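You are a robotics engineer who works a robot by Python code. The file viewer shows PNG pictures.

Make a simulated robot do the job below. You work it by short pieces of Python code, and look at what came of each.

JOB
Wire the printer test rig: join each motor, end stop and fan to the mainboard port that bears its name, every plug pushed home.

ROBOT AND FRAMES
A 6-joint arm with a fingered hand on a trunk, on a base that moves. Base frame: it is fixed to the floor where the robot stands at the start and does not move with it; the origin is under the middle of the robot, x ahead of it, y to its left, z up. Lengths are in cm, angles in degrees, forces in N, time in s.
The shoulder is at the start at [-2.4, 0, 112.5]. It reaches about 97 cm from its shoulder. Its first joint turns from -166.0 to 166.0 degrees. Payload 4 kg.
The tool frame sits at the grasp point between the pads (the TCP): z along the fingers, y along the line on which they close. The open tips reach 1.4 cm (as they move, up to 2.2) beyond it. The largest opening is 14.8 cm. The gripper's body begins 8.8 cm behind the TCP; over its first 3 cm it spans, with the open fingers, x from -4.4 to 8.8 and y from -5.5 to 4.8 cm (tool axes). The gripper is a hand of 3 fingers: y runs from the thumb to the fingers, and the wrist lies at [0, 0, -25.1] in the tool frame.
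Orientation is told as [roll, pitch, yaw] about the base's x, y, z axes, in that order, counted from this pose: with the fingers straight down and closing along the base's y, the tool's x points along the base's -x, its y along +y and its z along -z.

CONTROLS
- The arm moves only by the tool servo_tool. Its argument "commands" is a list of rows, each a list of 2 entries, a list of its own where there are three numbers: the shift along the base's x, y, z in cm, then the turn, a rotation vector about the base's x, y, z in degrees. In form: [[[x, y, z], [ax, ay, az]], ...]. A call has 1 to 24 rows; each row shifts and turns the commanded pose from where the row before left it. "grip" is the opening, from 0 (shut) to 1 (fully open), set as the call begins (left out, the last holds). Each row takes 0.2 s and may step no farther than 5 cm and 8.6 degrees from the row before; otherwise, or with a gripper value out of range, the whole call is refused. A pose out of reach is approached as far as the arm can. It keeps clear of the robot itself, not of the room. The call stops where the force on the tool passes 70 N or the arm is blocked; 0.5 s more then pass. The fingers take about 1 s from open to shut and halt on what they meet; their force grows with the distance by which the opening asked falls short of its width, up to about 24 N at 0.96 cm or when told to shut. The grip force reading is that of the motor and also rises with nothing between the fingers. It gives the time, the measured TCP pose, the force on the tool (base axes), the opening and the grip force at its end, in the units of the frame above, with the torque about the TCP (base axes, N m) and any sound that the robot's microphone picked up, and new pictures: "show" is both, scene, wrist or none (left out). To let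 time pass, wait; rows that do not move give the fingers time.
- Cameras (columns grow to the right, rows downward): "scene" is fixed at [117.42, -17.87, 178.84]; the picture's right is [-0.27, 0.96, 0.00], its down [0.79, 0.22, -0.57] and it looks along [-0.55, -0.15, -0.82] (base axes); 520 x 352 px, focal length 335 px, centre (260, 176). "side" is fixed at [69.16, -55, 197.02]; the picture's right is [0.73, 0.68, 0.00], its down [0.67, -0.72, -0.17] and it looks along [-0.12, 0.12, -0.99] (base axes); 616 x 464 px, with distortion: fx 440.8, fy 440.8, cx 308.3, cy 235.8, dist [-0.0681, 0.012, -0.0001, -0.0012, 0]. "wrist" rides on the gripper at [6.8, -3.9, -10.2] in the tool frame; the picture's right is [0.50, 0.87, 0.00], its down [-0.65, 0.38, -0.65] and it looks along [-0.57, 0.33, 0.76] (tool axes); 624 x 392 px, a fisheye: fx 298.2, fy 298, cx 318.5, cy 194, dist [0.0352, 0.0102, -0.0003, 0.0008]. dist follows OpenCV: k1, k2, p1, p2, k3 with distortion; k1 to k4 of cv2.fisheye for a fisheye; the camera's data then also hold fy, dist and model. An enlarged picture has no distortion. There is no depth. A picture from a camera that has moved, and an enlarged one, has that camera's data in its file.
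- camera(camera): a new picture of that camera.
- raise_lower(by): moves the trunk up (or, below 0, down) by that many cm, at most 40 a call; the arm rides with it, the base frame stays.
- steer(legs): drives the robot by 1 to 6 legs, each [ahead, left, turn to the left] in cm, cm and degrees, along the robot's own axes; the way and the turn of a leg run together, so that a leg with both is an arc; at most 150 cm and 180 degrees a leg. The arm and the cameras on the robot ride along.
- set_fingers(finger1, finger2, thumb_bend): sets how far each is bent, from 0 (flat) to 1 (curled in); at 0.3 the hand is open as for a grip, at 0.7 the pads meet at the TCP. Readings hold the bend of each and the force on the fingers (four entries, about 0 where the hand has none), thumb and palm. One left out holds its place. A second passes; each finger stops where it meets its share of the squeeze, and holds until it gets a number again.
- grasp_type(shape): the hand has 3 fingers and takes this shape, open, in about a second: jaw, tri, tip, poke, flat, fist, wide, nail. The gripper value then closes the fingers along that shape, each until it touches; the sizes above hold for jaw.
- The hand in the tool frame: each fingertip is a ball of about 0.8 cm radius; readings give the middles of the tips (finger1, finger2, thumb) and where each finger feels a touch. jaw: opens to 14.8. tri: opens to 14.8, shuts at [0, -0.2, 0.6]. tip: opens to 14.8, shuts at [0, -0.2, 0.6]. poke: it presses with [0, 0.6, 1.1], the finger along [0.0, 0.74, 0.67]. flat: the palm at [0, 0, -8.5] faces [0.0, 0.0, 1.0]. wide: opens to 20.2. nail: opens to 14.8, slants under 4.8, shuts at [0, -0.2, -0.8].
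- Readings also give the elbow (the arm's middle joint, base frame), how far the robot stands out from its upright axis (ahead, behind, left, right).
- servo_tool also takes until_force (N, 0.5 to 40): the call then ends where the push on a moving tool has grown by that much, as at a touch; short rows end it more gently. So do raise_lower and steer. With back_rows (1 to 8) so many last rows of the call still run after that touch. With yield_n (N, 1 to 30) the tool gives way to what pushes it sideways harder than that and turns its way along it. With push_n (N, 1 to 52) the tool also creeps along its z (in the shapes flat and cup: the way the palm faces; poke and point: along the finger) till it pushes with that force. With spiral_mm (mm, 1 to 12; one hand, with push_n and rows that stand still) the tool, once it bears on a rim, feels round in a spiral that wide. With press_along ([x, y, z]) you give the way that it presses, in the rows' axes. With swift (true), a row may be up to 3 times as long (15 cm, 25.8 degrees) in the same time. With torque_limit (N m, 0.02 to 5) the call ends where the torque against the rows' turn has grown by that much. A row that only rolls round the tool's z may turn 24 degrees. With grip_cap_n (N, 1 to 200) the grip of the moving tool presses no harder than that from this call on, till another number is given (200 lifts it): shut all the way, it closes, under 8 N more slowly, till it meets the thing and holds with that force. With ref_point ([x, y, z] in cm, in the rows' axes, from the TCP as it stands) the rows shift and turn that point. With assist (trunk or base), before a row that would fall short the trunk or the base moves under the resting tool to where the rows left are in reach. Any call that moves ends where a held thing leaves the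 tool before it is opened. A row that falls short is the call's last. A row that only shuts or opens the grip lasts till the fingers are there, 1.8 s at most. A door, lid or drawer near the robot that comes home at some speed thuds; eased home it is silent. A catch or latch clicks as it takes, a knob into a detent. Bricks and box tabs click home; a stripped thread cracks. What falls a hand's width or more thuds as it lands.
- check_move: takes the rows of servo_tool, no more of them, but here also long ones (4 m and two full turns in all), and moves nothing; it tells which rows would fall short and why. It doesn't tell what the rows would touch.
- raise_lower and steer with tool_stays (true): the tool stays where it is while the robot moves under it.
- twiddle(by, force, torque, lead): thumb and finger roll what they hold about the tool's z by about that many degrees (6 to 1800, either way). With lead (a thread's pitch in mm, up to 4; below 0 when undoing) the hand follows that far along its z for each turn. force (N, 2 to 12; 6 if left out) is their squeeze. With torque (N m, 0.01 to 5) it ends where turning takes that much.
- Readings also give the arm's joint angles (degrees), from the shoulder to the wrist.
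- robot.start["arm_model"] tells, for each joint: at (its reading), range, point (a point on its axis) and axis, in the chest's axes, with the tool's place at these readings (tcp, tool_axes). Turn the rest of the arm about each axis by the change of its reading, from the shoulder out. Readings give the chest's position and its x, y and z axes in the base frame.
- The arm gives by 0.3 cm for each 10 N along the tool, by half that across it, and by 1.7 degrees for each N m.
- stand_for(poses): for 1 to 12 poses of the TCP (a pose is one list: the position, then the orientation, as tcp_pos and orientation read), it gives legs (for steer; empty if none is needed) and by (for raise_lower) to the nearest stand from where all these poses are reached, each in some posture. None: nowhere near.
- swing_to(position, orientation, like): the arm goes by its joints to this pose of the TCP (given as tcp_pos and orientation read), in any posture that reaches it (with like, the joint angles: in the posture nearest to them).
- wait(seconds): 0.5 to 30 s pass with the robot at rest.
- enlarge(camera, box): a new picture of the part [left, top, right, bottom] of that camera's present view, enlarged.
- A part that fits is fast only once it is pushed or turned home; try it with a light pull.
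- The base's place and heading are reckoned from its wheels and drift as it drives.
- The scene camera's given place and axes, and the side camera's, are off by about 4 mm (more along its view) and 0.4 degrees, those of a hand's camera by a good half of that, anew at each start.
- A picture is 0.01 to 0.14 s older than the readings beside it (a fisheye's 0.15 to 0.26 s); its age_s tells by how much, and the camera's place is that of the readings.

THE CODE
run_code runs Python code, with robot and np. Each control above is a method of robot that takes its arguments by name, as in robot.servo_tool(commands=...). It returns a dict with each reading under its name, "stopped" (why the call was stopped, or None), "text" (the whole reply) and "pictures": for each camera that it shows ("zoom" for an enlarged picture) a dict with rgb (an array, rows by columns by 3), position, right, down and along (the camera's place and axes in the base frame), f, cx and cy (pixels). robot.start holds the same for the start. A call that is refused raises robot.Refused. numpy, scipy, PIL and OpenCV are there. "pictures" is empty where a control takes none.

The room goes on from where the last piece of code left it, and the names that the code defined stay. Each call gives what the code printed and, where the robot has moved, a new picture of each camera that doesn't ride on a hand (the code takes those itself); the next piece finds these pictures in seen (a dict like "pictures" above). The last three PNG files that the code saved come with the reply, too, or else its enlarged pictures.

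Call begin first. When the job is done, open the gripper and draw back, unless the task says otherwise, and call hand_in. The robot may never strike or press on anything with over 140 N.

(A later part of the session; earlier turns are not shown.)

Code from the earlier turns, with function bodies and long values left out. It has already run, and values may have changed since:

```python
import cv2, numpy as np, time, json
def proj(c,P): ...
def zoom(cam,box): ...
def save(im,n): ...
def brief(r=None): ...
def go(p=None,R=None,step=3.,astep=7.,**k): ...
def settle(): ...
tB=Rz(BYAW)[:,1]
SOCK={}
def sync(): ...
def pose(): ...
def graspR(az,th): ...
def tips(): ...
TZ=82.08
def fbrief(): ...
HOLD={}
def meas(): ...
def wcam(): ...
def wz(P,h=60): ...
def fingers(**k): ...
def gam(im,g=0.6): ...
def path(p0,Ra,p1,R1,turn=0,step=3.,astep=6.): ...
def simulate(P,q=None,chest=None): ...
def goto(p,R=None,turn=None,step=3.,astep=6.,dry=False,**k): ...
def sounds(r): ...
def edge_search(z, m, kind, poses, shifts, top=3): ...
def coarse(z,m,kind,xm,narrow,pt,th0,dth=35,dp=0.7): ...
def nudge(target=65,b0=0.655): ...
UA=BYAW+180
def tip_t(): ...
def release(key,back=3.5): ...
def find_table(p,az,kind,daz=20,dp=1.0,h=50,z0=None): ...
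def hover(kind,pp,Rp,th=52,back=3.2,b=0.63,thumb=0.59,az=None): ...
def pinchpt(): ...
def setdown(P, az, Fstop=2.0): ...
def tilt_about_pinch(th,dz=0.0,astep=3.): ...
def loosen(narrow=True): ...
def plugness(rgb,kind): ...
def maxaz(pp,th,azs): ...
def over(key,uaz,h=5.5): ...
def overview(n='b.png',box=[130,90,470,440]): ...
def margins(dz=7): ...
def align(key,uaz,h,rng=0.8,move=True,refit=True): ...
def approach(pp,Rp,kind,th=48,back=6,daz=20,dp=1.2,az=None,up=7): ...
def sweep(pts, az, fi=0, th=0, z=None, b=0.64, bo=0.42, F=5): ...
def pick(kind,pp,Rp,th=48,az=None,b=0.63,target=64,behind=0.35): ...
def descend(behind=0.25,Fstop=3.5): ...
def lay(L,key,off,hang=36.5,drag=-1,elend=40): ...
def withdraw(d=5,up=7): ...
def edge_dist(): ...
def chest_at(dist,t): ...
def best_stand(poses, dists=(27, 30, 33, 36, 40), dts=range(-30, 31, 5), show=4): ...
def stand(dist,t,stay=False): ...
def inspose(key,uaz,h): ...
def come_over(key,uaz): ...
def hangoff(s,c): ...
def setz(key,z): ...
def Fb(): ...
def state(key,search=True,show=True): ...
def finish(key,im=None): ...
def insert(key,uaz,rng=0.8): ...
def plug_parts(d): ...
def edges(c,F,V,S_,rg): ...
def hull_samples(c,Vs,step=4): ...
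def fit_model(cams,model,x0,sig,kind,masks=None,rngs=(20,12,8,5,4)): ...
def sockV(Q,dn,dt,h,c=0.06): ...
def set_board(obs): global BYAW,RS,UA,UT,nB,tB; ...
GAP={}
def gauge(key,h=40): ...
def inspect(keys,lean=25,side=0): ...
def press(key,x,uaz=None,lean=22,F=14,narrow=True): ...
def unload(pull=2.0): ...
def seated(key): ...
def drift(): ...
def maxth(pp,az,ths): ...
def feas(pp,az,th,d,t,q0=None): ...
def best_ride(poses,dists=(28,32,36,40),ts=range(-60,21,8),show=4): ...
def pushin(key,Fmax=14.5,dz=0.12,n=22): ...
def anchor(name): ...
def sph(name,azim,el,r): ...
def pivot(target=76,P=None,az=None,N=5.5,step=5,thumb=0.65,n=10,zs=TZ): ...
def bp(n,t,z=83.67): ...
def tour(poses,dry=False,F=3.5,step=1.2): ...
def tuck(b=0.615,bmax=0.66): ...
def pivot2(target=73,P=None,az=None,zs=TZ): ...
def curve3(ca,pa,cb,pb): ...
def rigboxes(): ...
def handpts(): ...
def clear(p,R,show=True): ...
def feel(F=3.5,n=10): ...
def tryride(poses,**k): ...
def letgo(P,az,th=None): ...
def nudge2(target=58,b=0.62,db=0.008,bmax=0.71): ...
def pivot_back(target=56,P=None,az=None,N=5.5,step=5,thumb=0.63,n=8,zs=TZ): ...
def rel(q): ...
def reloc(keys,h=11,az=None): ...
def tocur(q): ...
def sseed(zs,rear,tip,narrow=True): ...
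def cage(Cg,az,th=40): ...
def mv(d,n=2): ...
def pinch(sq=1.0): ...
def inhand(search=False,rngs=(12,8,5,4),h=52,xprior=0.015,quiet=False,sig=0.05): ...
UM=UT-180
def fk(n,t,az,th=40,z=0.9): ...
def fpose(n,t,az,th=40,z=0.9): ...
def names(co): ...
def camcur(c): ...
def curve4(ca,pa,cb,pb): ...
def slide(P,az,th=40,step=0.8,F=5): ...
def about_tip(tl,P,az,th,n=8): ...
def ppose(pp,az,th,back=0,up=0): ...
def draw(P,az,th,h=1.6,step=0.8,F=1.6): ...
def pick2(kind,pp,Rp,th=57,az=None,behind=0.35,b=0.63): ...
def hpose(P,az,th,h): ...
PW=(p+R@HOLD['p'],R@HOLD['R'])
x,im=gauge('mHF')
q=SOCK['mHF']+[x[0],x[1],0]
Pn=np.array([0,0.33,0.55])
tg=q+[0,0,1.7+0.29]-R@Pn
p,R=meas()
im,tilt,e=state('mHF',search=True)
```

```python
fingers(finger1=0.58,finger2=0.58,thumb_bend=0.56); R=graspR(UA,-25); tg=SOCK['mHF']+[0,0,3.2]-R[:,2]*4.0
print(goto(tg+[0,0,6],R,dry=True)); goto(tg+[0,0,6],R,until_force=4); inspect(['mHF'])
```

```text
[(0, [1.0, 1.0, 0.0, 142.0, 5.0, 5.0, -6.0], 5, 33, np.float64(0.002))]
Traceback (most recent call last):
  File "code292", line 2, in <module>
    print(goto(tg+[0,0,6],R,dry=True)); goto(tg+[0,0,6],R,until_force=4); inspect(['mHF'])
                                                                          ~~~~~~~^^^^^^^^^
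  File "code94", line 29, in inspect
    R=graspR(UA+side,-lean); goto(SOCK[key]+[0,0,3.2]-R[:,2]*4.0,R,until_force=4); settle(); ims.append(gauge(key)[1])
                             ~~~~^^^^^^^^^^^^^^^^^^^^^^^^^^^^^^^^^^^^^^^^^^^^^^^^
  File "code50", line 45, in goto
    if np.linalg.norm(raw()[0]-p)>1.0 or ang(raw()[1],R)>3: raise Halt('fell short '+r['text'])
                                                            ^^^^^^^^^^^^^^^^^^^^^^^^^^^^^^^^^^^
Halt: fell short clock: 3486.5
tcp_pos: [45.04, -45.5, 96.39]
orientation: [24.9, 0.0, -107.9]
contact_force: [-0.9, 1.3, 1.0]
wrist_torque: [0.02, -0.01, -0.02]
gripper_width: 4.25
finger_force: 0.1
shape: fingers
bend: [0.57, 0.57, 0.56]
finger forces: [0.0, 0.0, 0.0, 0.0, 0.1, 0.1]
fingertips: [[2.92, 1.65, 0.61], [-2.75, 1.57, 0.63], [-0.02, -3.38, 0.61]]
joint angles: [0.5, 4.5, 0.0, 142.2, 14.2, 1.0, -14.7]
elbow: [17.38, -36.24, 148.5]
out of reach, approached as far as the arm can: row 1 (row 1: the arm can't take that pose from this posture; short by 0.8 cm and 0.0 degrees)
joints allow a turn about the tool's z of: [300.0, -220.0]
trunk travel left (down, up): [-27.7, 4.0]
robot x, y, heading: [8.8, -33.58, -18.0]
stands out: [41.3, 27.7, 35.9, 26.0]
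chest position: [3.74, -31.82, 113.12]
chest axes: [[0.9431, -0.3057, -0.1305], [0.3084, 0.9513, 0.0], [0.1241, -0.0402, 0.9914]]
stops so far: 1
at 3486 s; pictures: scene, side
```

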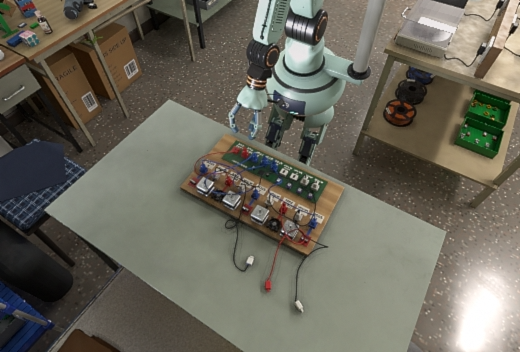

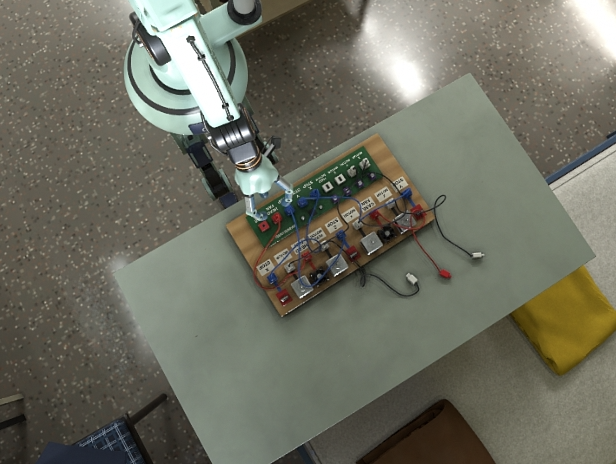

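```python
sync(); stand(40,-27,True); sync(); brief(); inspect(['mHF'])
```

```text
base [-0.09, -28.15, -17.7] None
stand [ 39.9 -27.1]
t 3489.4 p [45.0, -45.68, 96.41] o [25.0, -0.2, -108.0] F [0.9, -0.6, 0.0] T [0.03, 0.0, -0.02] w 4.25 ff 0.1 q [4.0, 15.3, 0.0, 123.7, 13.6, 9.0, -16.9]   []
mHF gap 0.21 tilt -0.2 4.5 shift [-0.01 -0.18  0.01] [(318, 328)] 0.01
at 3493 s; pictures: scene, side, a.png
```

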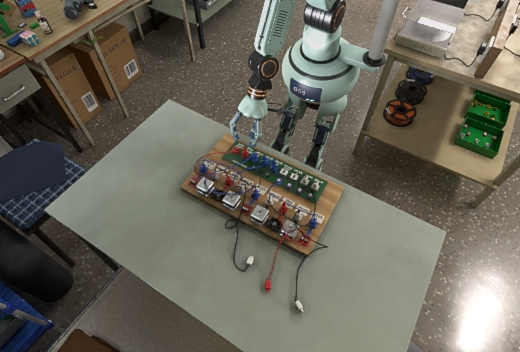

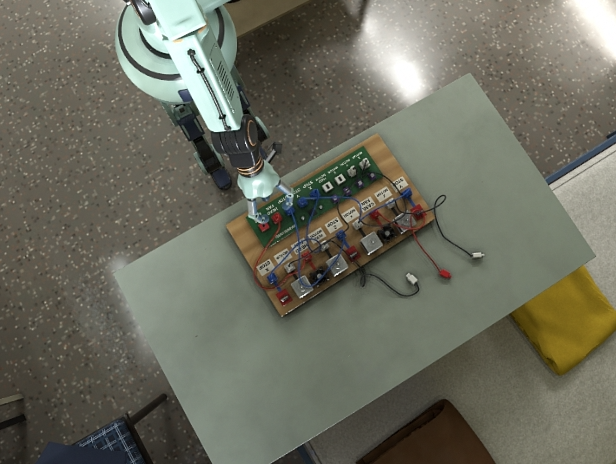

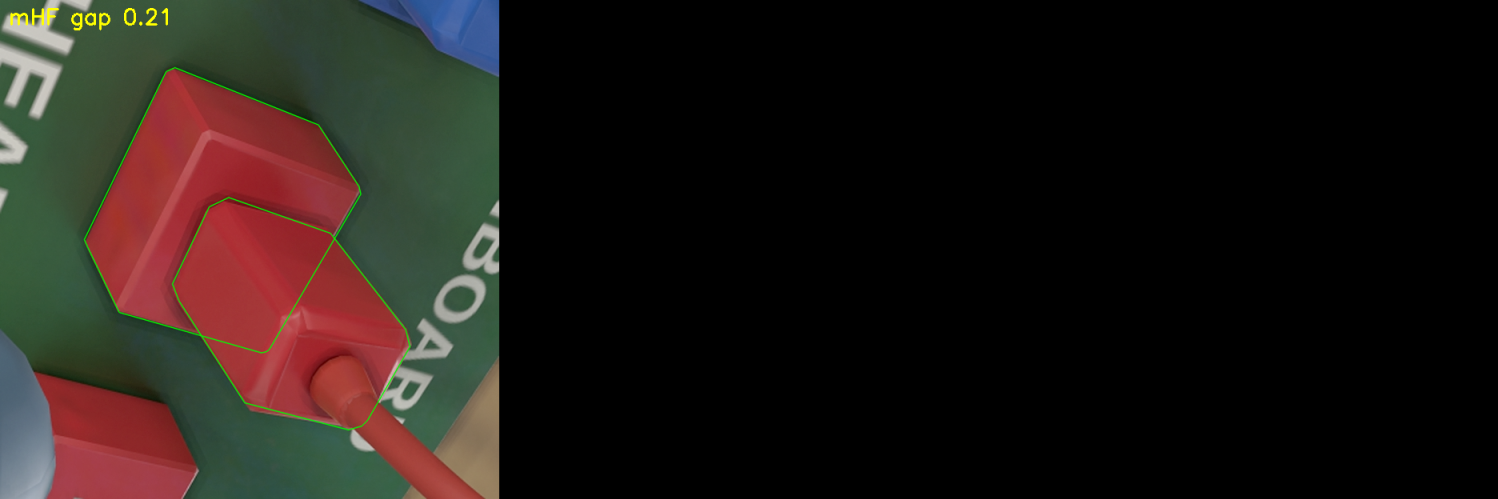

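```python
x,im=gauge('mHF'); press('mHF',x); x,im2=gauge('mHF'); save(np.hstack([im,im2]),'a.png')
```

```text
mHF gap 0.21 tilt -0.2 4.5 shift [-0.01 -0.18  0.01] [(318, 328)] 0.01
bend [0.69, 0.69, 0.6] tips [[1.25, 0.29, 0.45], [-1.08, 0.25, 0.49], [0.05, -2.71, 0.55]] ff [9.2, 9.4, 0.0, 0.0, 0.0, 0.0] touch [[0.54, 0.33, 0.49], [-0.57, 0.12, 0.45], None] F [2.5, -0.1, 1.9]
[2.39 0.   2.51]
-0.11:4.7(1.9,0.4) -0.16:7.4(1.7,0.1) -0.16:8.7(1.4,0.6) -0.20:10.9(1.8,0.5) -0.36:12.7(2.5,1.2) -0.41:13.9(2.5,1.2) -0.47:15.1(1.7,0.9)
mHF gap 0.01 tilt -1.1 0.8 shift [-0.03 -0.18 -0.06] [(329, 354)] 0.01
mHF gap 0.01 tilt -1.1 0.8 shift [-0.03 -0.18 -0.06] [(329, 354)] 0.01
at 3512 s; pictures: scene, side, a.png
```

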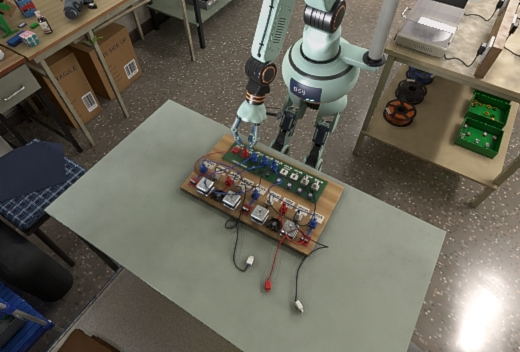

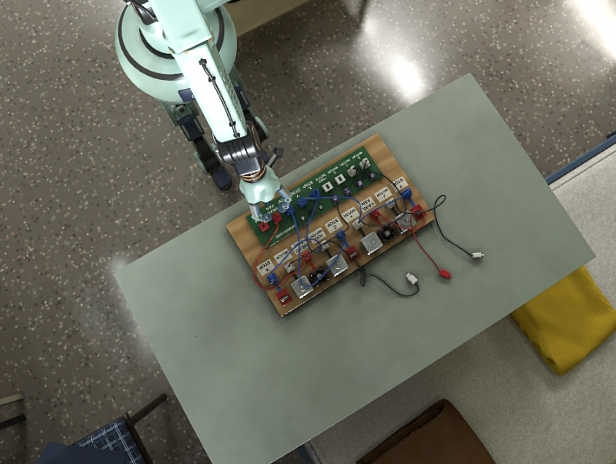

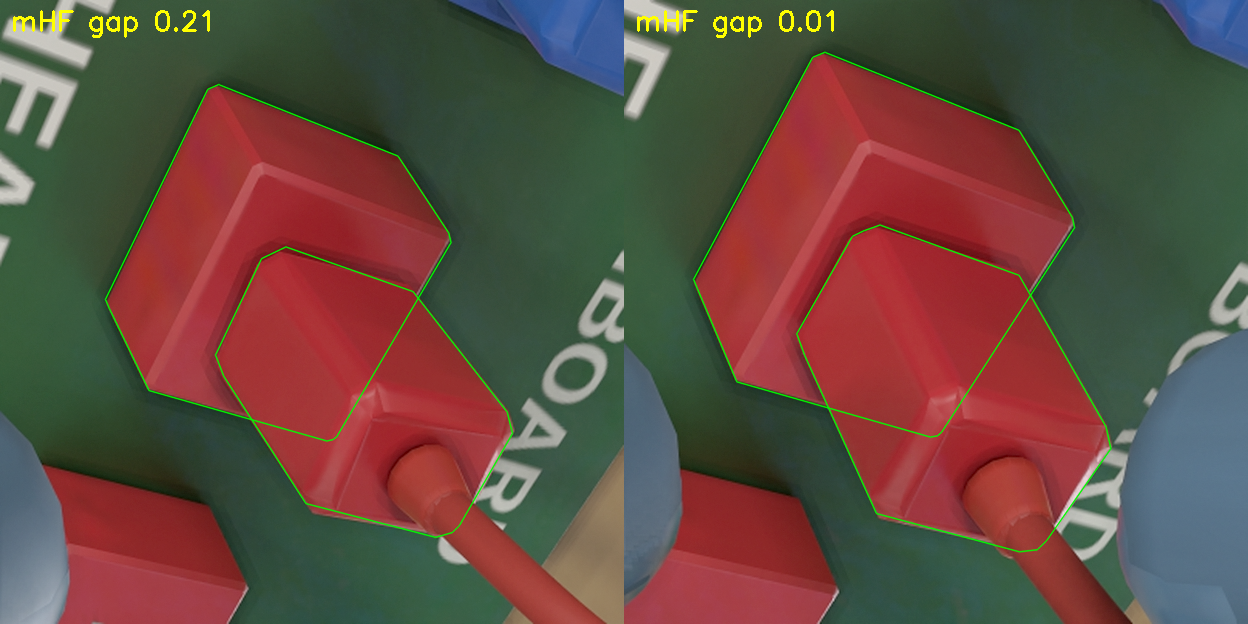

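```python
fingers(thumb_bend=0.58); withdraw(3,9); brief()
zs=zoom('side',[340,180,500,320]); im=zs['rgb'].copy(); zsc=camcur(zs)
for n in range(10,31,5):
    for t in range(-10,31,5):
        u=proj(zsc,[bp(n,t,TZ)])[0]; cv2.circle(im,(int(u[0]),int(u[1])),2,(255,255,0),-1)
        if t%10==0 and n%10==0: cv2.putText(im,'%d,%d'%(n,t),(int(u[0])+3,int(u[1])),0,0.4,(255,255,0),1)
save(cv2.resize(im,None,fx=1.6,fy=1.6,interpolation=cv2.INTER_CUBIC),'b.png'); save(zoom('scene',[205,195,345,320])['rgb'],'c.png')
```

```text
t 3518.8 p [43.85, -45.35, 102.6] o [21.6, -0.2, -108.0] F [0.9, -1.0, -0.3] T [0.0, 0.02, -0.04] w 3.06 ff 0.0 q [4.0, 7.7, 0.0, 120.2, 4.8, 23.0, -8.1]   []
at 3519 s; pictures: scene, side, b.png, c.png
```

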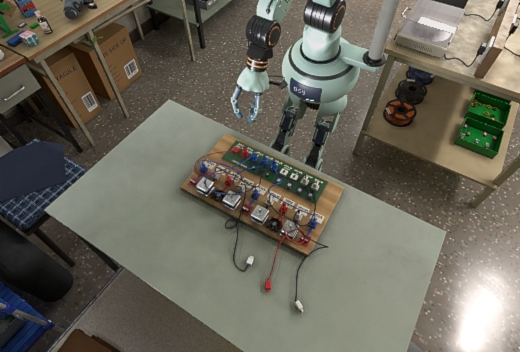

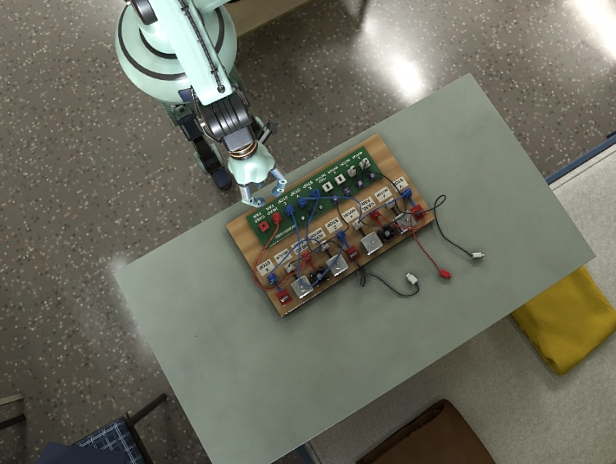

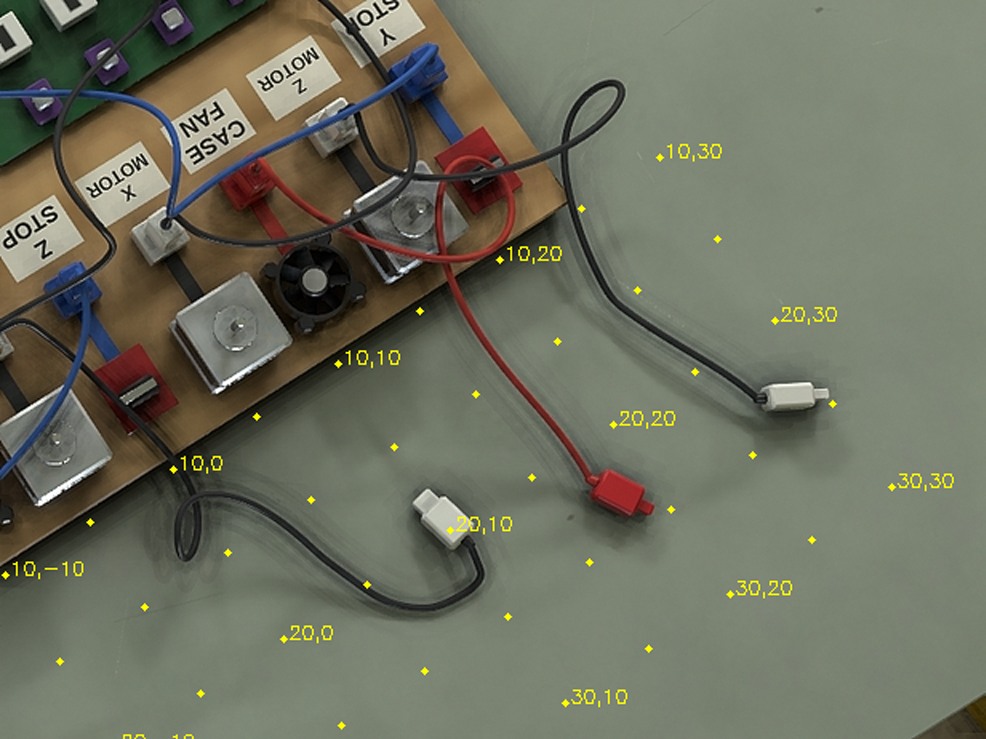

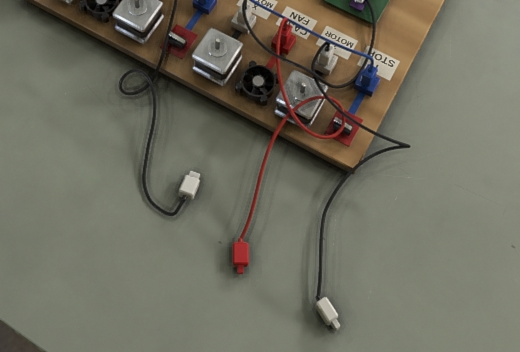

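```python
pF=bp(19.3,9.6,TZ+0.6)
rp=[ppose(pF,-25,25,5,6),ppose(pF,-25,18),ppose(bp(19.0,10.5,TZ+1.6),-80,12),ppose(bp(19,11.5,TZ+0.8),-132,10)]
print(tryride(rp,dists=(27.5,29),ts=range(-40,1,5)))
for w in rp: clear(*w)
for az_ in (50,60,70): clear(*ppose(bp(19,11.5,TZ+0.6),az_,57))
```

```text
none
None
[(9.1, 'shaftdXM', [4.7, 2.3, -4.3]), (9.3, 'motordXM', [3.1, 1.35, -1.8])]
[(5.1, 'wood', [4.7, 2.3, -4.3]), (5.7, 'motordXM', [0, 3.6, -8.8])]
[(4.4, 'wood', [4.7, 2.3, -4.3]), (4.7, 'wood', [3.1, 1.35, -1.8])]
[(5.2, 'wood', [3.1, 1.35, -1.8]), (5.3, 'wood', [4.7, 2.3, -4.3])]
[(1.2, 'wood', [-4.7, 2.3, -4.3]), (1.6, 'wood', [-4.2, 2.1, -6.5])]
[(1.8, 'wood', [-4.7, 2.3, -4.3]), (2.4, 'wood', [-4.2, 2.1, -6.5])]
[(2.5, 'wood', [-4.7, 2.3, -4.3]), (3.3, 'wood', [-4.2, 2.1, -6.5])]
at 3519 s; pictures: none, as the robot has not moved
```

```python
goto(bp(-3,-8,107),graspR(-150,0),until_force=4,step=2.5); goto(bp(2,-5,107),graspR(-75,15),until_force=4,step=2.5); brief()
for k in (1,2,3,4): print(k,tryride(rp[:k],dists=(27.5,),ts=range(-45,1,5),show=2))
```

```text
t 3527.8 p [62.39, -43.96, 107.01] o [-15.2, 0.3, 15.0] F [0.8, -0.6, 0.9] T [0.02, 0.02, 0.0] w 3.07 ff 0.1 q [-9.2, 38.9, 0.0, 57.6, -16.0, 70.8, -109.5]   []
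(np.float64(47.3), 27.5, -30, 36, 7, [-21.0, 46.0, 0.0, 69.0, -23.0, 38.0, -136.0], [-21.0, 46.0, 0.0, 69.0, -23.0, 38.0, -136.0])
(np.float64(47.3), 27.5, -27.1, 33, 7, [-19.0, 45.0, 0.0, 72.0, -22.0, 35.0, -139.0], [-19.0, 45.0, 0.0, 72.0, -22.0, 35.0, -139.0])
1 (27.5, -30)
(np.float64(46.6), 27.5, -30, 27, 11, [-19.0, 63.0, 0.0, 51.0, -15.0, 44.0, -145.0], [-19.0, 63.0, 0.0, 51.0, -15.0, 44.0, -145.0])
(np.float64(46.1), 27.5, -35, 30, 12, [-23.0, 67.0, 0.0, 42.0, -15.0, 49.0, -142.0], [-23.0, 67.0, 0.0, 42.0, -15.0, 49.0, -142.0])
2 (27.5, -30)
(np.float64(37.9), 27.5, -20, 17, 14, [-11.0, 58.0, 0.0, 60.0, -11.0, 37.0, -155.0], [-13.0, 71.0, 0.0, 31.0, -14.0, 68.0, -100.0])
(np.float64(33.4), 27.5, -25, 13, 16, [-15.0, 60.0, 0.0, 57.0, -13.0, 40.0, -150.0], [-17.0, 79.0, 0.0, 15.0, -14.0, 77.0, -98.0])
3 (27.5, -20)
none
4 None
at 3528 s; pictures: scene, side
```

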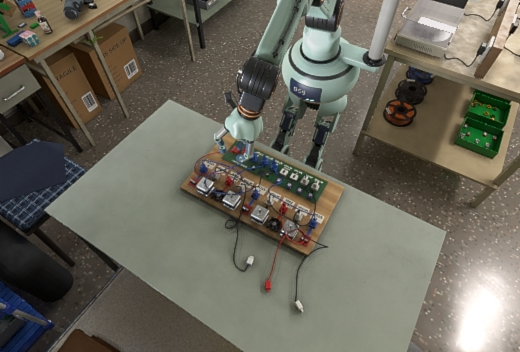

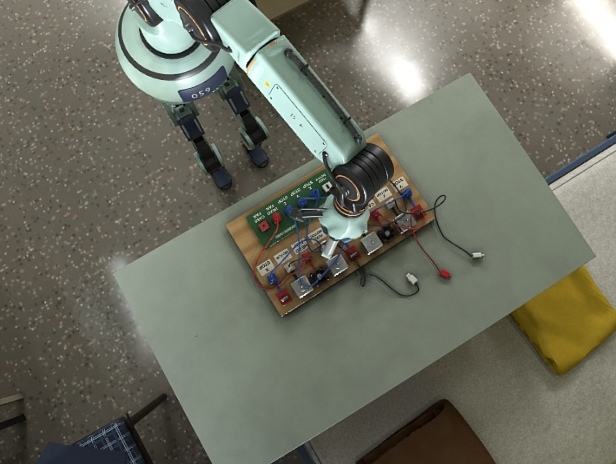

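```python
for n_,az_,th_ in ((19,-125,2),(18.5,-125,4),(18,-130,2),(19,-115,4)):
    print(n_,az_,th_,tryride([rp[0],rp[1],ppose(bp(18.5,10.5,TZ+1.6),-80,8),ppose(bp(n_,11.5,TZ+1.0),az_,th_)],dists=(27.3,),ts=range(-30,-5,4),show=1))
for n_ in (18,18.5,19):
    for az_ in (55,65): clear(*ppose(bp(n_,11.5,TZ+0.6),az_,57))
```

```text
(np.float64(30.9), 27.3, -18, 10, 13, [-9.0, 58.0, 0.0, 62.0, -10.0, 36.0, -157.0], [-9.0, 80.0, 0.0, 12.0, -3.0, 81.0, -64.0])
19 -125 2 (27.3, -18)
(np.float64(35.0), 27.3, -18, 14, 13, [-9.0, 58.0, 0.0, 62.0, -10.0, 36.0, -157.0], [-10.0, 78.0, 0.0, 16.0, -5.0, 80.0, -63.0])
18.5 -125 4 (27.3, -18)
(np.float64(35.7), 27.3, -18, 15, 13, [-9.0, 58.0, 0.0, 62.0, -10.0, 36.0, -157.0], [-9.0, 71.0, 0.0, 30.0, -3.0, 72.0, -58.0])
18 -130 2 (27.3, -18)
(np.float64(30.3), 27.3, -14, 10, 14, [-5.0, 57.0, 0.0, 63.0, -8.0, 35.0, -162.0], [-6.0, 76.0, 0.0, 19.0, -5.0, 78.0, -76.0])
19 -115 4 (27.3, -14)
[(0.5, 'wood', [-4.7, 2.3, -4.3]), (1.2, 'wood', [-4.2, 2.1, -6.5])]
[(1.2, 'wood', [-4.7, 2.3, -4.3]), (2.0, 'wood', [-4.2, 2.1, -6.5])]
[(1.0, 'wood', [-4.7, 2.3, -4.3]), (1.6, 'wood', [-4.2, 2.1, -6.5])]
[(1.6, 'wood', [-4.7, 2.3, -4.3]), (2.4, 'wood', [-4.2, 2.1, -6.5])]
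[(1.5, 'wood', [-4.7, 2.3, -4.3]), (2.0, 'wood', [-4.2, 2.1, -6.5])]
[(2.1, 'wood', [-4.7, 2.3, -4.3]), (2.8, 'wood', [-4.2, 2.1, -6.5])]
at 3528 s; pictures: none, as the robot has not moved
```

```python
goto(bp(-3,-8,107),graspR(-150,0),until_force=4,step=2.5); goto(bp(0,-5,107),graspR(75,10),turn=0,until_force=4,step=2.5); brief()
ps=[fpose(19,5,25,32,10),fpose(20.8,5.8,28,38),fpose(26,8,12,40),ppose(bp(28,9,TZ+0.6),12,57),ppose(bp(28,9,TZ+0.6),0,57)]
print(tryride(ps,dists=(28,31),ts=range(-10,25,6)))
for w in ps: clear(*w)
```

```text
t 3535.9 p [60.44, -43.67, 107.03] o [-10.1, 0.1, 164.8] F [-0.1, 0.3, 0.9] T [0.01, -0.04, -0.02] w 3.07 ff 0.1 q [0.4, 40.7, 0.0, 53.2, 10.3, 79.3, 84.7]   []
(np.float64(43.6), 31, -4, 33, 19, [16.0, 71.0, 0.0, 40.0, 47.0, 52.0, 92.0], [10.0, 69.0, 0.0, 55.0, 103.0, 25.0, 61.0])
(np.float64(43.3), 28, 2, 39, 18, [21.0, 69.0, 0.0, 44.0, 49.0, 54.0, 85.0], [16.0, 67.0, 0.0, 60.0, 104.0, 30.0, 56.0])
(np.float64(43.2), 28, -4, 40, 21, [17.0, 64.0, 0.0, 55.0, 52.0, 47.0, 83.0], [11.0, 65.0, 0.0, 66.0, 115.0, 27.0, 47.0])
(np.float64(42.9), 28, -10, 38, 25, [12.0, 61.0, 0.0, 62.0, 55.0, 41.0, 83.0], [5.0, 63.0, 0.0, 70.0, 126.0, 25.0, 39.0])
(31, -4)
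[(7.8, 'shaftdXM', [-4.7, 2.3, -4.3]), (8.0, 'motordXM', [-4.7, 2.3, -4.3])]
[(3.5, 'wood', [-4.7, 2.3, -4.3]), (4.3, 'wood', [-4.2, 2.1, -6.5])]
[(7.8, 'motordXM', [-3.2, 2.2, -13.6]), (7.9, 'motordXM', [0, 3.6, -13.6])]
[(3.6, 'shaftdFM', [0, 0, -25]), (4.3, 'motordFM', [0, 0, -25])]
[(2.7, 'shaftdXM', [0, 0, -25]), (3.0, 'shaftdXM', [0, 0, -21])]
at 3536 s; pictures: scene, side
```

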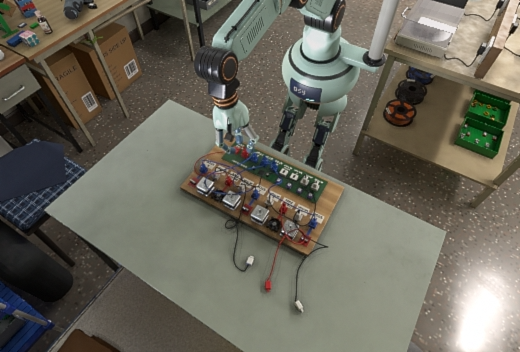

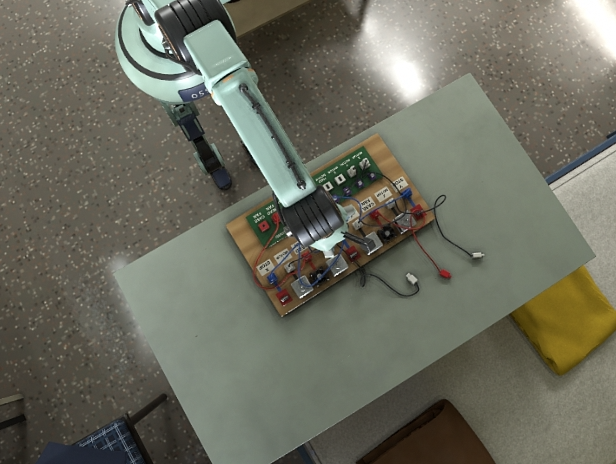

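```python
stand(29.5,-2); sync(); fingers(finger1=0.58,finger2=0.58,thumb_bend=0.56)
goto(*fpose(17,3,28,32,8),until_force=3,step=2); settle()
z1=wz(bp(20.5,7,TZ+0.3),100); im=gam(z1['rgb'],0.8)
for n in range(18,25,2):
    for t in range(2,13,2):
        u=proj(z1,[bp(n,t,TZ+0.15)])[0]; cv2.circle(im,(int(u[0]),int(u[1])),2,(255,255,0),-1); cv2.putText(im,'%d,%d'%(n,t),(int(u[0])+3,int(u[1])),0,0.4,(255,255,0),1)
save(im,'a.png')
```

```text
base [17.16, -6.85, -18.2] None
stand [29.2 -1.8]
at 3551 s; pictures: scene, side, a.png
```

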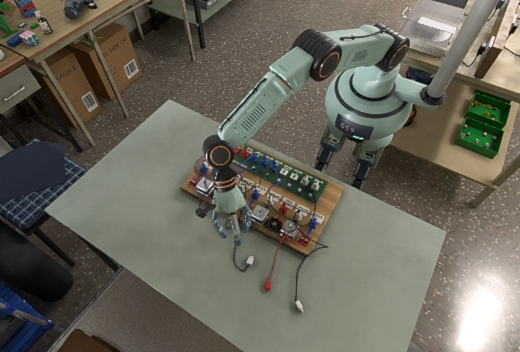

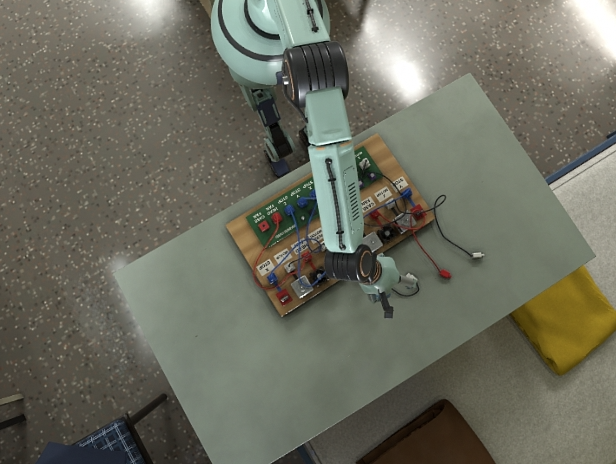

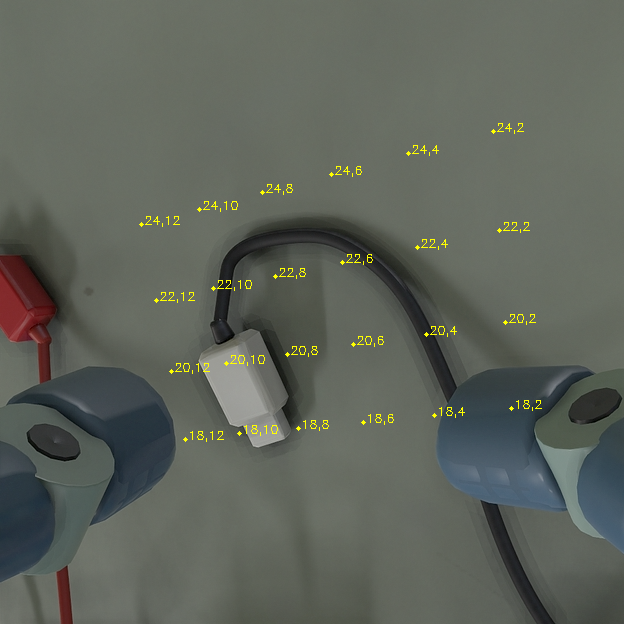

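```python
print(clear(*fpose(21.4,4.75,15,38))); goto(*fpose(21.4,4.75,15,38,5),until_force=3,step=1.5); cage(bp(21.4,4.75),15,th=38); save(gam(wz(meas()[0],90)['rgb'],0.8),'a.png')
```

```text
[(4.2, 'wood', [-4.7, 2.3, -4.3]), (4.6, 'motordXM', [-3.2, 2.2, -11.2])]
4.2
feel 82.92:0.2 82.98:1.2 [0.4, 0.5] [[1.59, 1.34, 1.5], [-1.65, 1.55, 1.55], None]
feel 83.13:0.2 82.91:-0.0 82.92:1.5 [0.0, 1.8] [None, [-1.03, 1.08, 1.59], None]
feel 82.88:0.9 82.87:2.9 [3.7, 0.0] [[0.72, 1.04, 1.59], None, None]
feel 82.90:2.0 [0.9, 1.8] [[0.45, 0.77, 1.53], [-0.48, 0.76, 1.56], None]
bend [0.69, 0.69, 0.57] tips [[0.79, 0.49, 0.57], [-0.85, 0.54, 0.56], [0.01, -3.35, 0.6]] ff [0.9, 1.8, 0.1, 0.0, 0.0, 0.0] touch [[0.45, 0.77, 1.53], [-0.48, 0.76, 1.56], None] F [-1.0, 0.5, 2.2]
at 3570 s; pictures: scene, side, a.png
```

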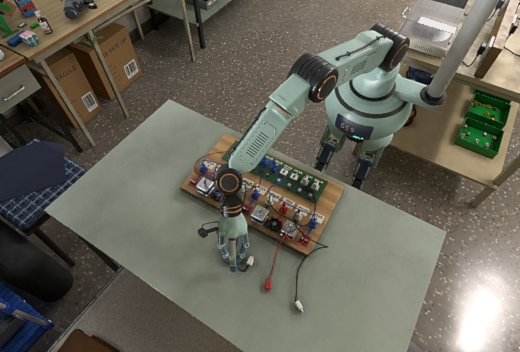

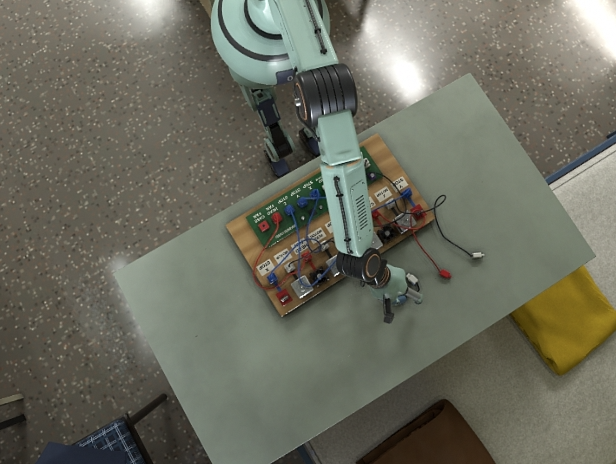

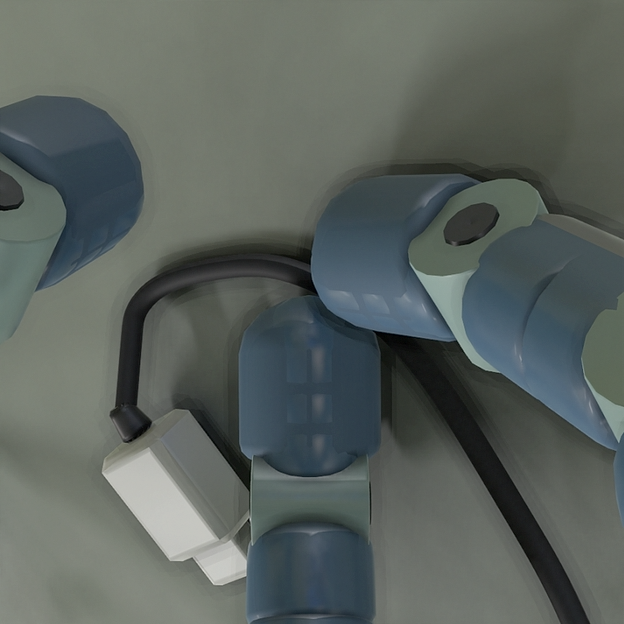

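```python
slide(bp(24,6),12,th=40,step=0.7); i0=gam(wz(meas()[0],90)['rgb'],0.8); slide(bp(26.2,7.2),12,th=40,step=0.7,F=3); i1=gam(wz(meas()[0],90)['rgb'],0.8); save(np.hstack([i0,i1]),'a.png'); fbrief(); save(zoom('scene',[195,195,315,300])['rgb'],'c.png')
```

```text
1.4/3.7 [stopped in row 3: the held thi] 0.6/0.7 1.1/2.0 1.2/1.6
0.7/1.4 0.7/0.8 0.7/1.3 0.3/1.1
bend [0.69, 0.7, 0.57] tips [[0.8, 0.46, 0.59], [-0.89, 0.44, 0.52], [0.01, -3.35, 0.6]] ff [0.1, 0.0, 0.0, 0.0, 0.1, 0.0] touch None F [-0.5, -0.3, 0.5]
at 3577 s; pictures: scene, side, a.png, c.png
```

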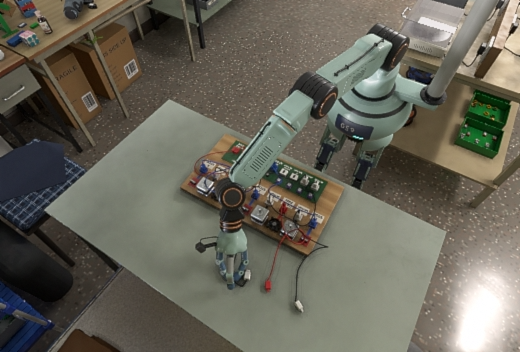

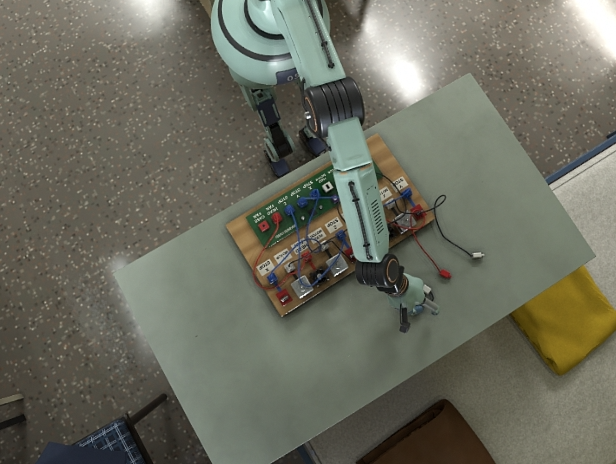

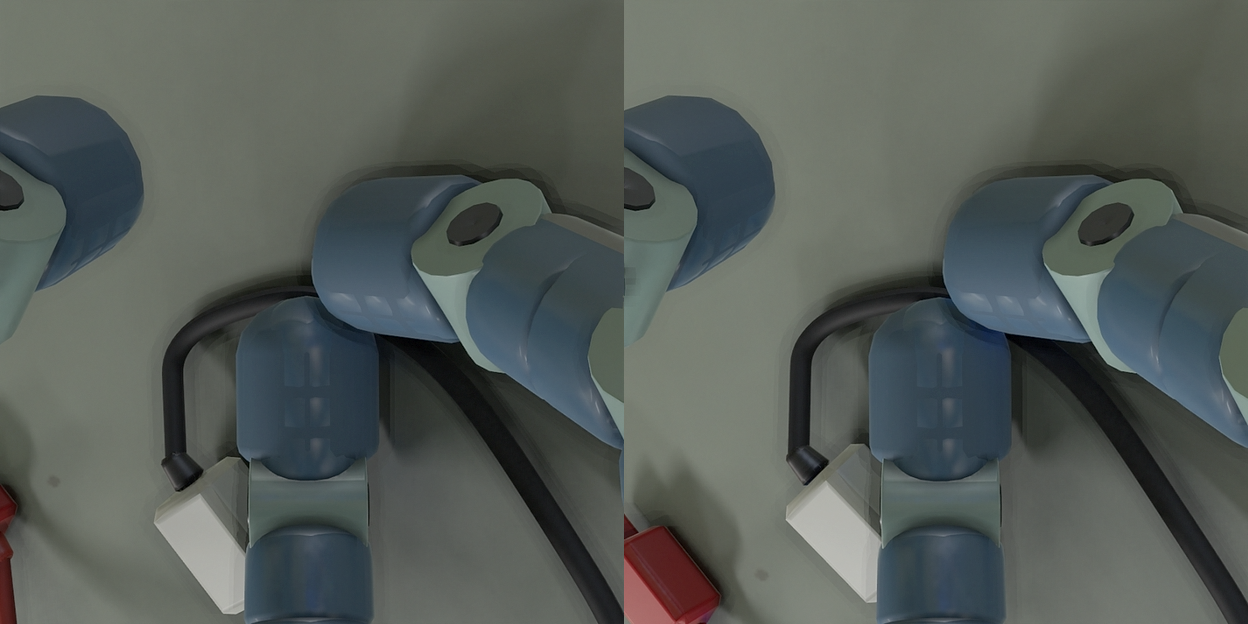

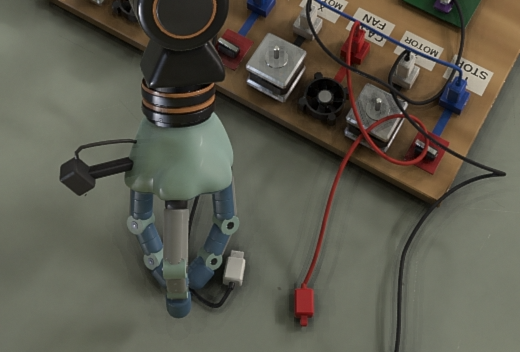

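```python
w=wcam(); save(cv2.resize(gam(w['rgb'],0.8),None,fx=1.6,fy=1.6,interpolation=cv2.INTER_CUBIC),'a.png')
p,R=pose()
for n_,t_,az_ in ((27,-5,-5),(27,-10,-15),(27,-15,-20),(27,-20,-25),(27,-25,-30),(26,-30,-35)):
    q,m,j,e=simulate(path(p,R,*fpose(n_,t_,az_,42),0,2,4)); print(n_,t_,az_,q.round(0),round(m),round(j),round(e,3))
```

```text
27 -5 -5 [ 20.  76.   0.  32.  43.  36. 118.] 30 3 0.001
27 -10 -15 [ 22.  78.   0.  27.  35.  33. 132.] 25 5 0.002
27 -15 -20 [ 24.  73.   0.  38.  35.  26. 133.] 17 12 0.031
27 -20 -25 [ 27.  86.   0.  11.  22.  38. 149.] 1 16 0.175
27 -25 -30 [ 29.  72.   0.  39.  24.  24. 147.] -15 51 0.164
26 -30 -35 [ 32.  72.   0.  40.  21.  21. 152.] 12 21 0.207
at 3577 s; pictures: a.png
```

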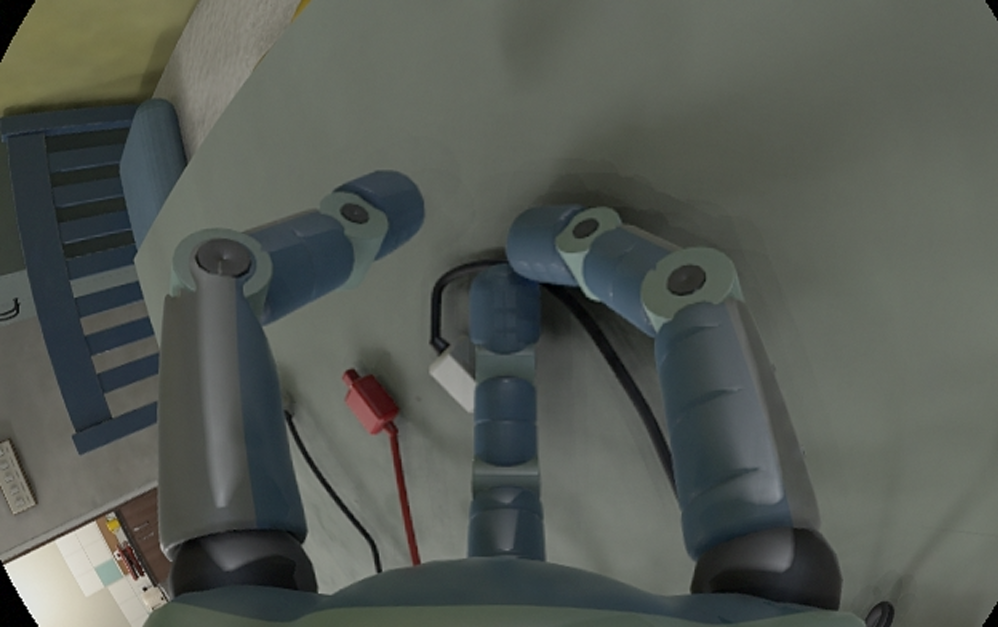

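```python
slide(bp(26.8,-1),-2,th=42,step=1.2,F=3); i0=gam(wz(meas()[0],90)['rgb'],0.8); slide(bp(26.8,-10),-15,th=42,step=1.2,F=3); i1=gam(wz(meas()[0],90)['rgb'],0.8); save(np.hstack([i0,i1]),'a.png'); fbrief(); save(zoom('scene',[160,180,280,285])['rgb'],'c.png')
```

```text
0.4/1.0 0.3/0.6 0.3/0.5 0.3/0.7 0.3/1.1 0.3/0.9 0.3/0.6
0.6/0.7 0.2/1.0 0.7/0.6 0.8/2.1 0.7/1.1 0.3/0.3 0.5/0.6 0.2/0.9
bend [0.69, 0.69, 0.57] tips [[0.89, 0.44, 0.62], [-0.82, 0.34, 0.62], [0.01, -3.35, 0.6]] ff [0.1, 0.1, 0.1, 0.1, 0.0, 0.0] touch None F [0.7, 0.0, 0.6]
at 3588 s; pictures: scene, side, a.png, c.png
```

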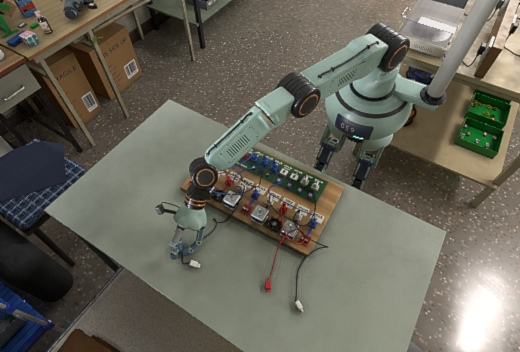

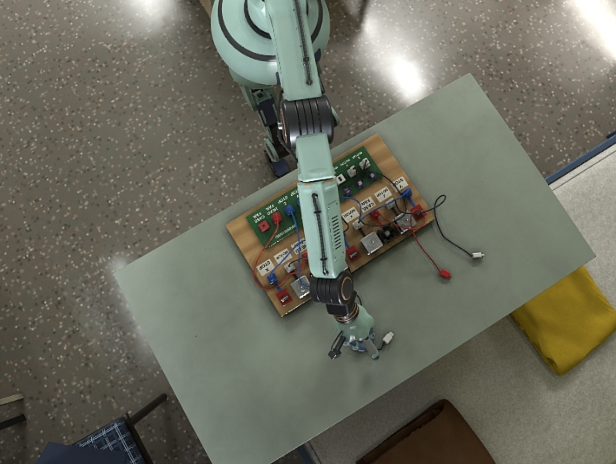

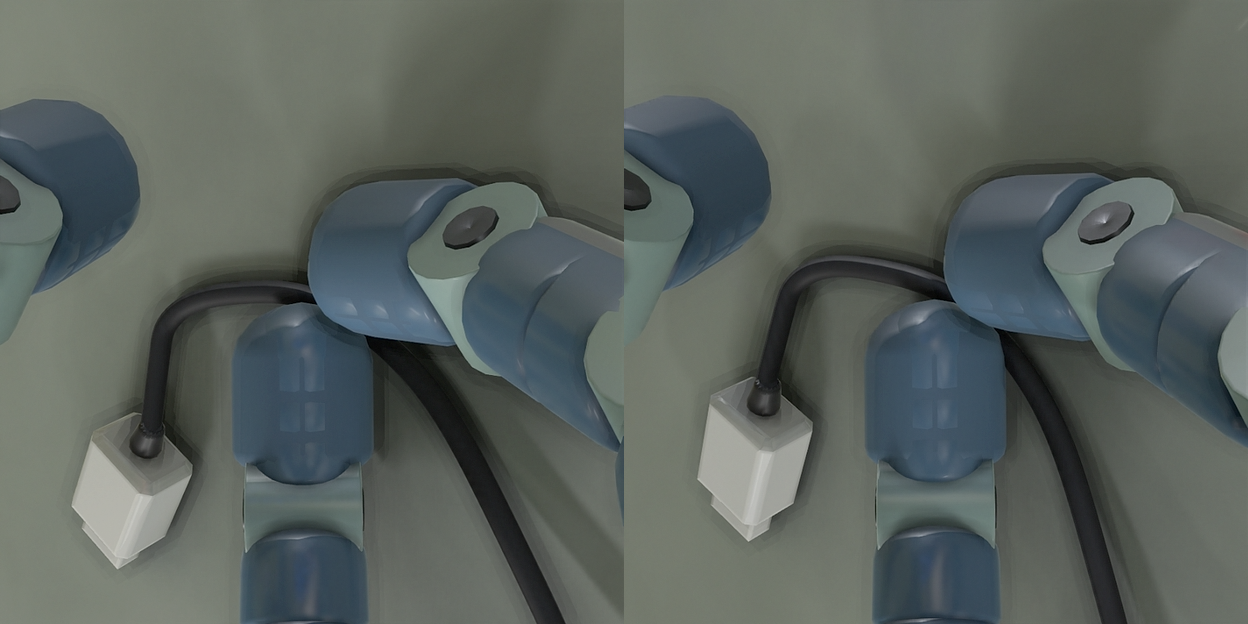

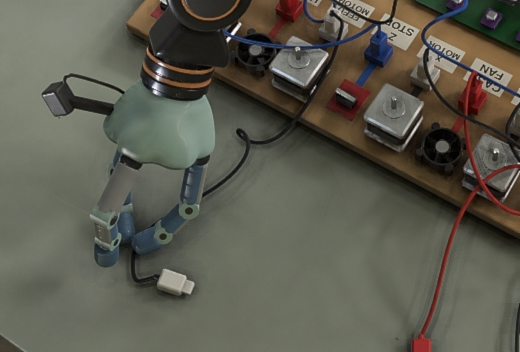

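```python
mv(np.array([0,0,0.5])); fingers(finger1=0.635,finger2=0.635); go(pose()[0]+[0,0,2.5],step=0.8); fingers(finger1=0.6,finger2=0.6); settle()
z1=wz(bp(26,-9,TZ+0.3),110); save(gam(z1['rgb'],0.8),'a.png')
goto(*fpose(20,-8,0,35,14),until_force=3,step=2); goto(bp(5,-5,107),graspR(60,10),turn=0,until_force=4,step=2.5); goto(bp(0,-10,107),graspR(-130,0),turn=0,until_force=4,step=2.5) if False else None
brief(); save(zoom('scene',[160,180,280,285])['rgb'],'c.png')
```

```text
t 3605.0 p [65.33, -45.12, 107.04] o [-10.1, 0.3, 149.8] F [1.1, 0.0, 0.6] T [0.0, 0.0, 0.02] w 3.72 ff 0.1 q [24.0, 40.1, 0.0, 55.7, 13.3, 79.6, 75.1]   []
at 3605 s; pictures: scene, side, a.png, c.png
```

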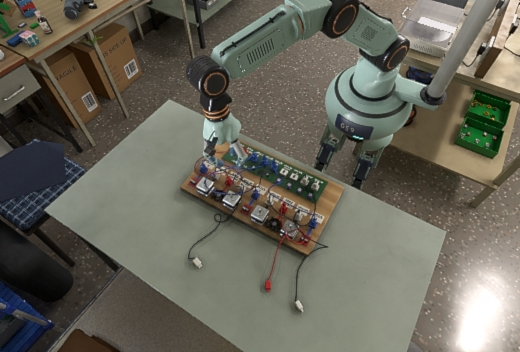

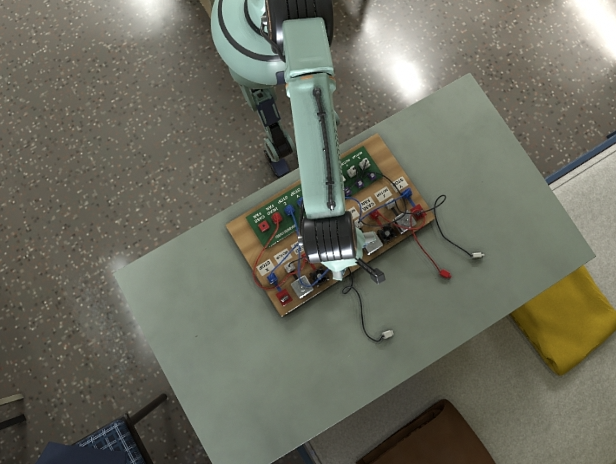

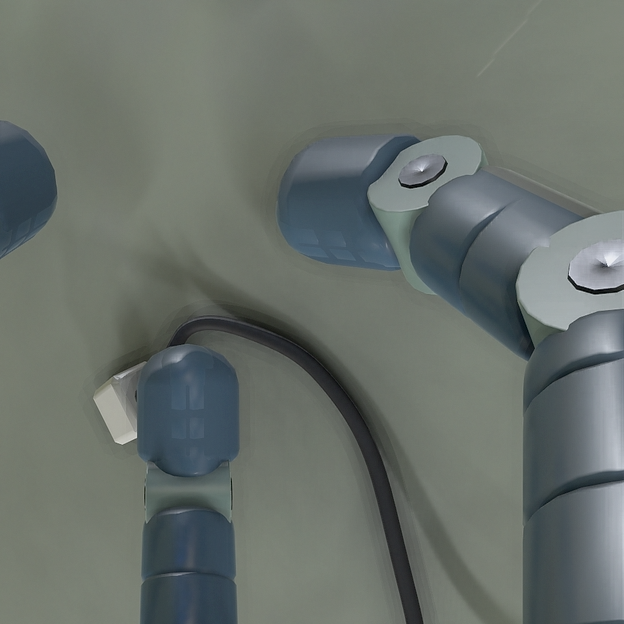

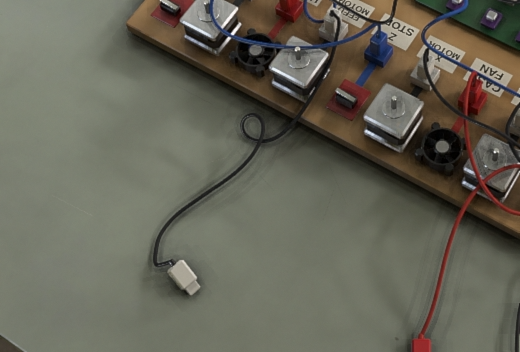

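```python
goto(bp(0,0,107),graspR(150,0),turn=0,until_force=4,step=2.5); goto(bp(0,0,107),graspR(-85,12),turn=0,until_force=4,step=2.5)
ps=[fpose(21,-8,-45,32,8),fpose(24.5,-10.5,-42,38),fpose(26,-22,-60),fpose(25,-35,-70),ppose(bp(26,-37,TZ+0.6),-70,57)]
d_,t_=tryride(ps,dists=(28,30),ts=range(-55,-20,5)); stand(28.5,t_); sync()
goto(*ps[0],until_force=3,step=2); settle()
z1=wz(bp(24.5,-9,TZ+0.3),100); im=gam(z1['rgb'],0.8)
for n in range(20,31,2):
    for t in range(-14,-3,2):
        u=proj(z1,[bp(n,t,TZ+0.15)])[0]; cv2.circle(im,(int(u[0]),int(u[1])),2,(255,255,0),-1); cv2.putText(im,'%d,%d'%(n,t),(int(u[0])+3,int(u[1])),0,0.4,(255,255,0),1)
save(im,'a.png')
```

```text
(np.float64(43.3), 30, -30, 25, 19, [-7.0, 63.0, 0.0, 58.0, -48.0, 26.0, -111.0], [7.0, 76.0, 0.0, 39.0, -76.0, 37.0, -77.0])
(np.float64(43.1), 30, -35, 32, 18, [-11.0, 64.0, 0.0, 55.0, -49.0, 30.0, -108.0], [2.0, 75.0, 0.0, 43.0, -78.0, 40.0, -73.0])
(np.float64(42.8), 28, -35, 45, 19, [-11.0, 60.0, 0.0, 63.0, -55.0, 27.0, -100.0], [3.0, 70.0, 0.0, 53.0, -85.0, 39.0, -64.0])
(np.float64(42.8), 30, -40, 35, 17, [-15.0, 66.0, 0.0, 51.0, -48.0, 34.0, -106.0], [-2.0, 74.0, 0.0, 44.0, -78.0, 44.0, -71.0])
base [9.75, -34.12, -18.5] None
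stand [ 28.8 -30.1]
at 3631 s; pictures: scene, side, a.png
```

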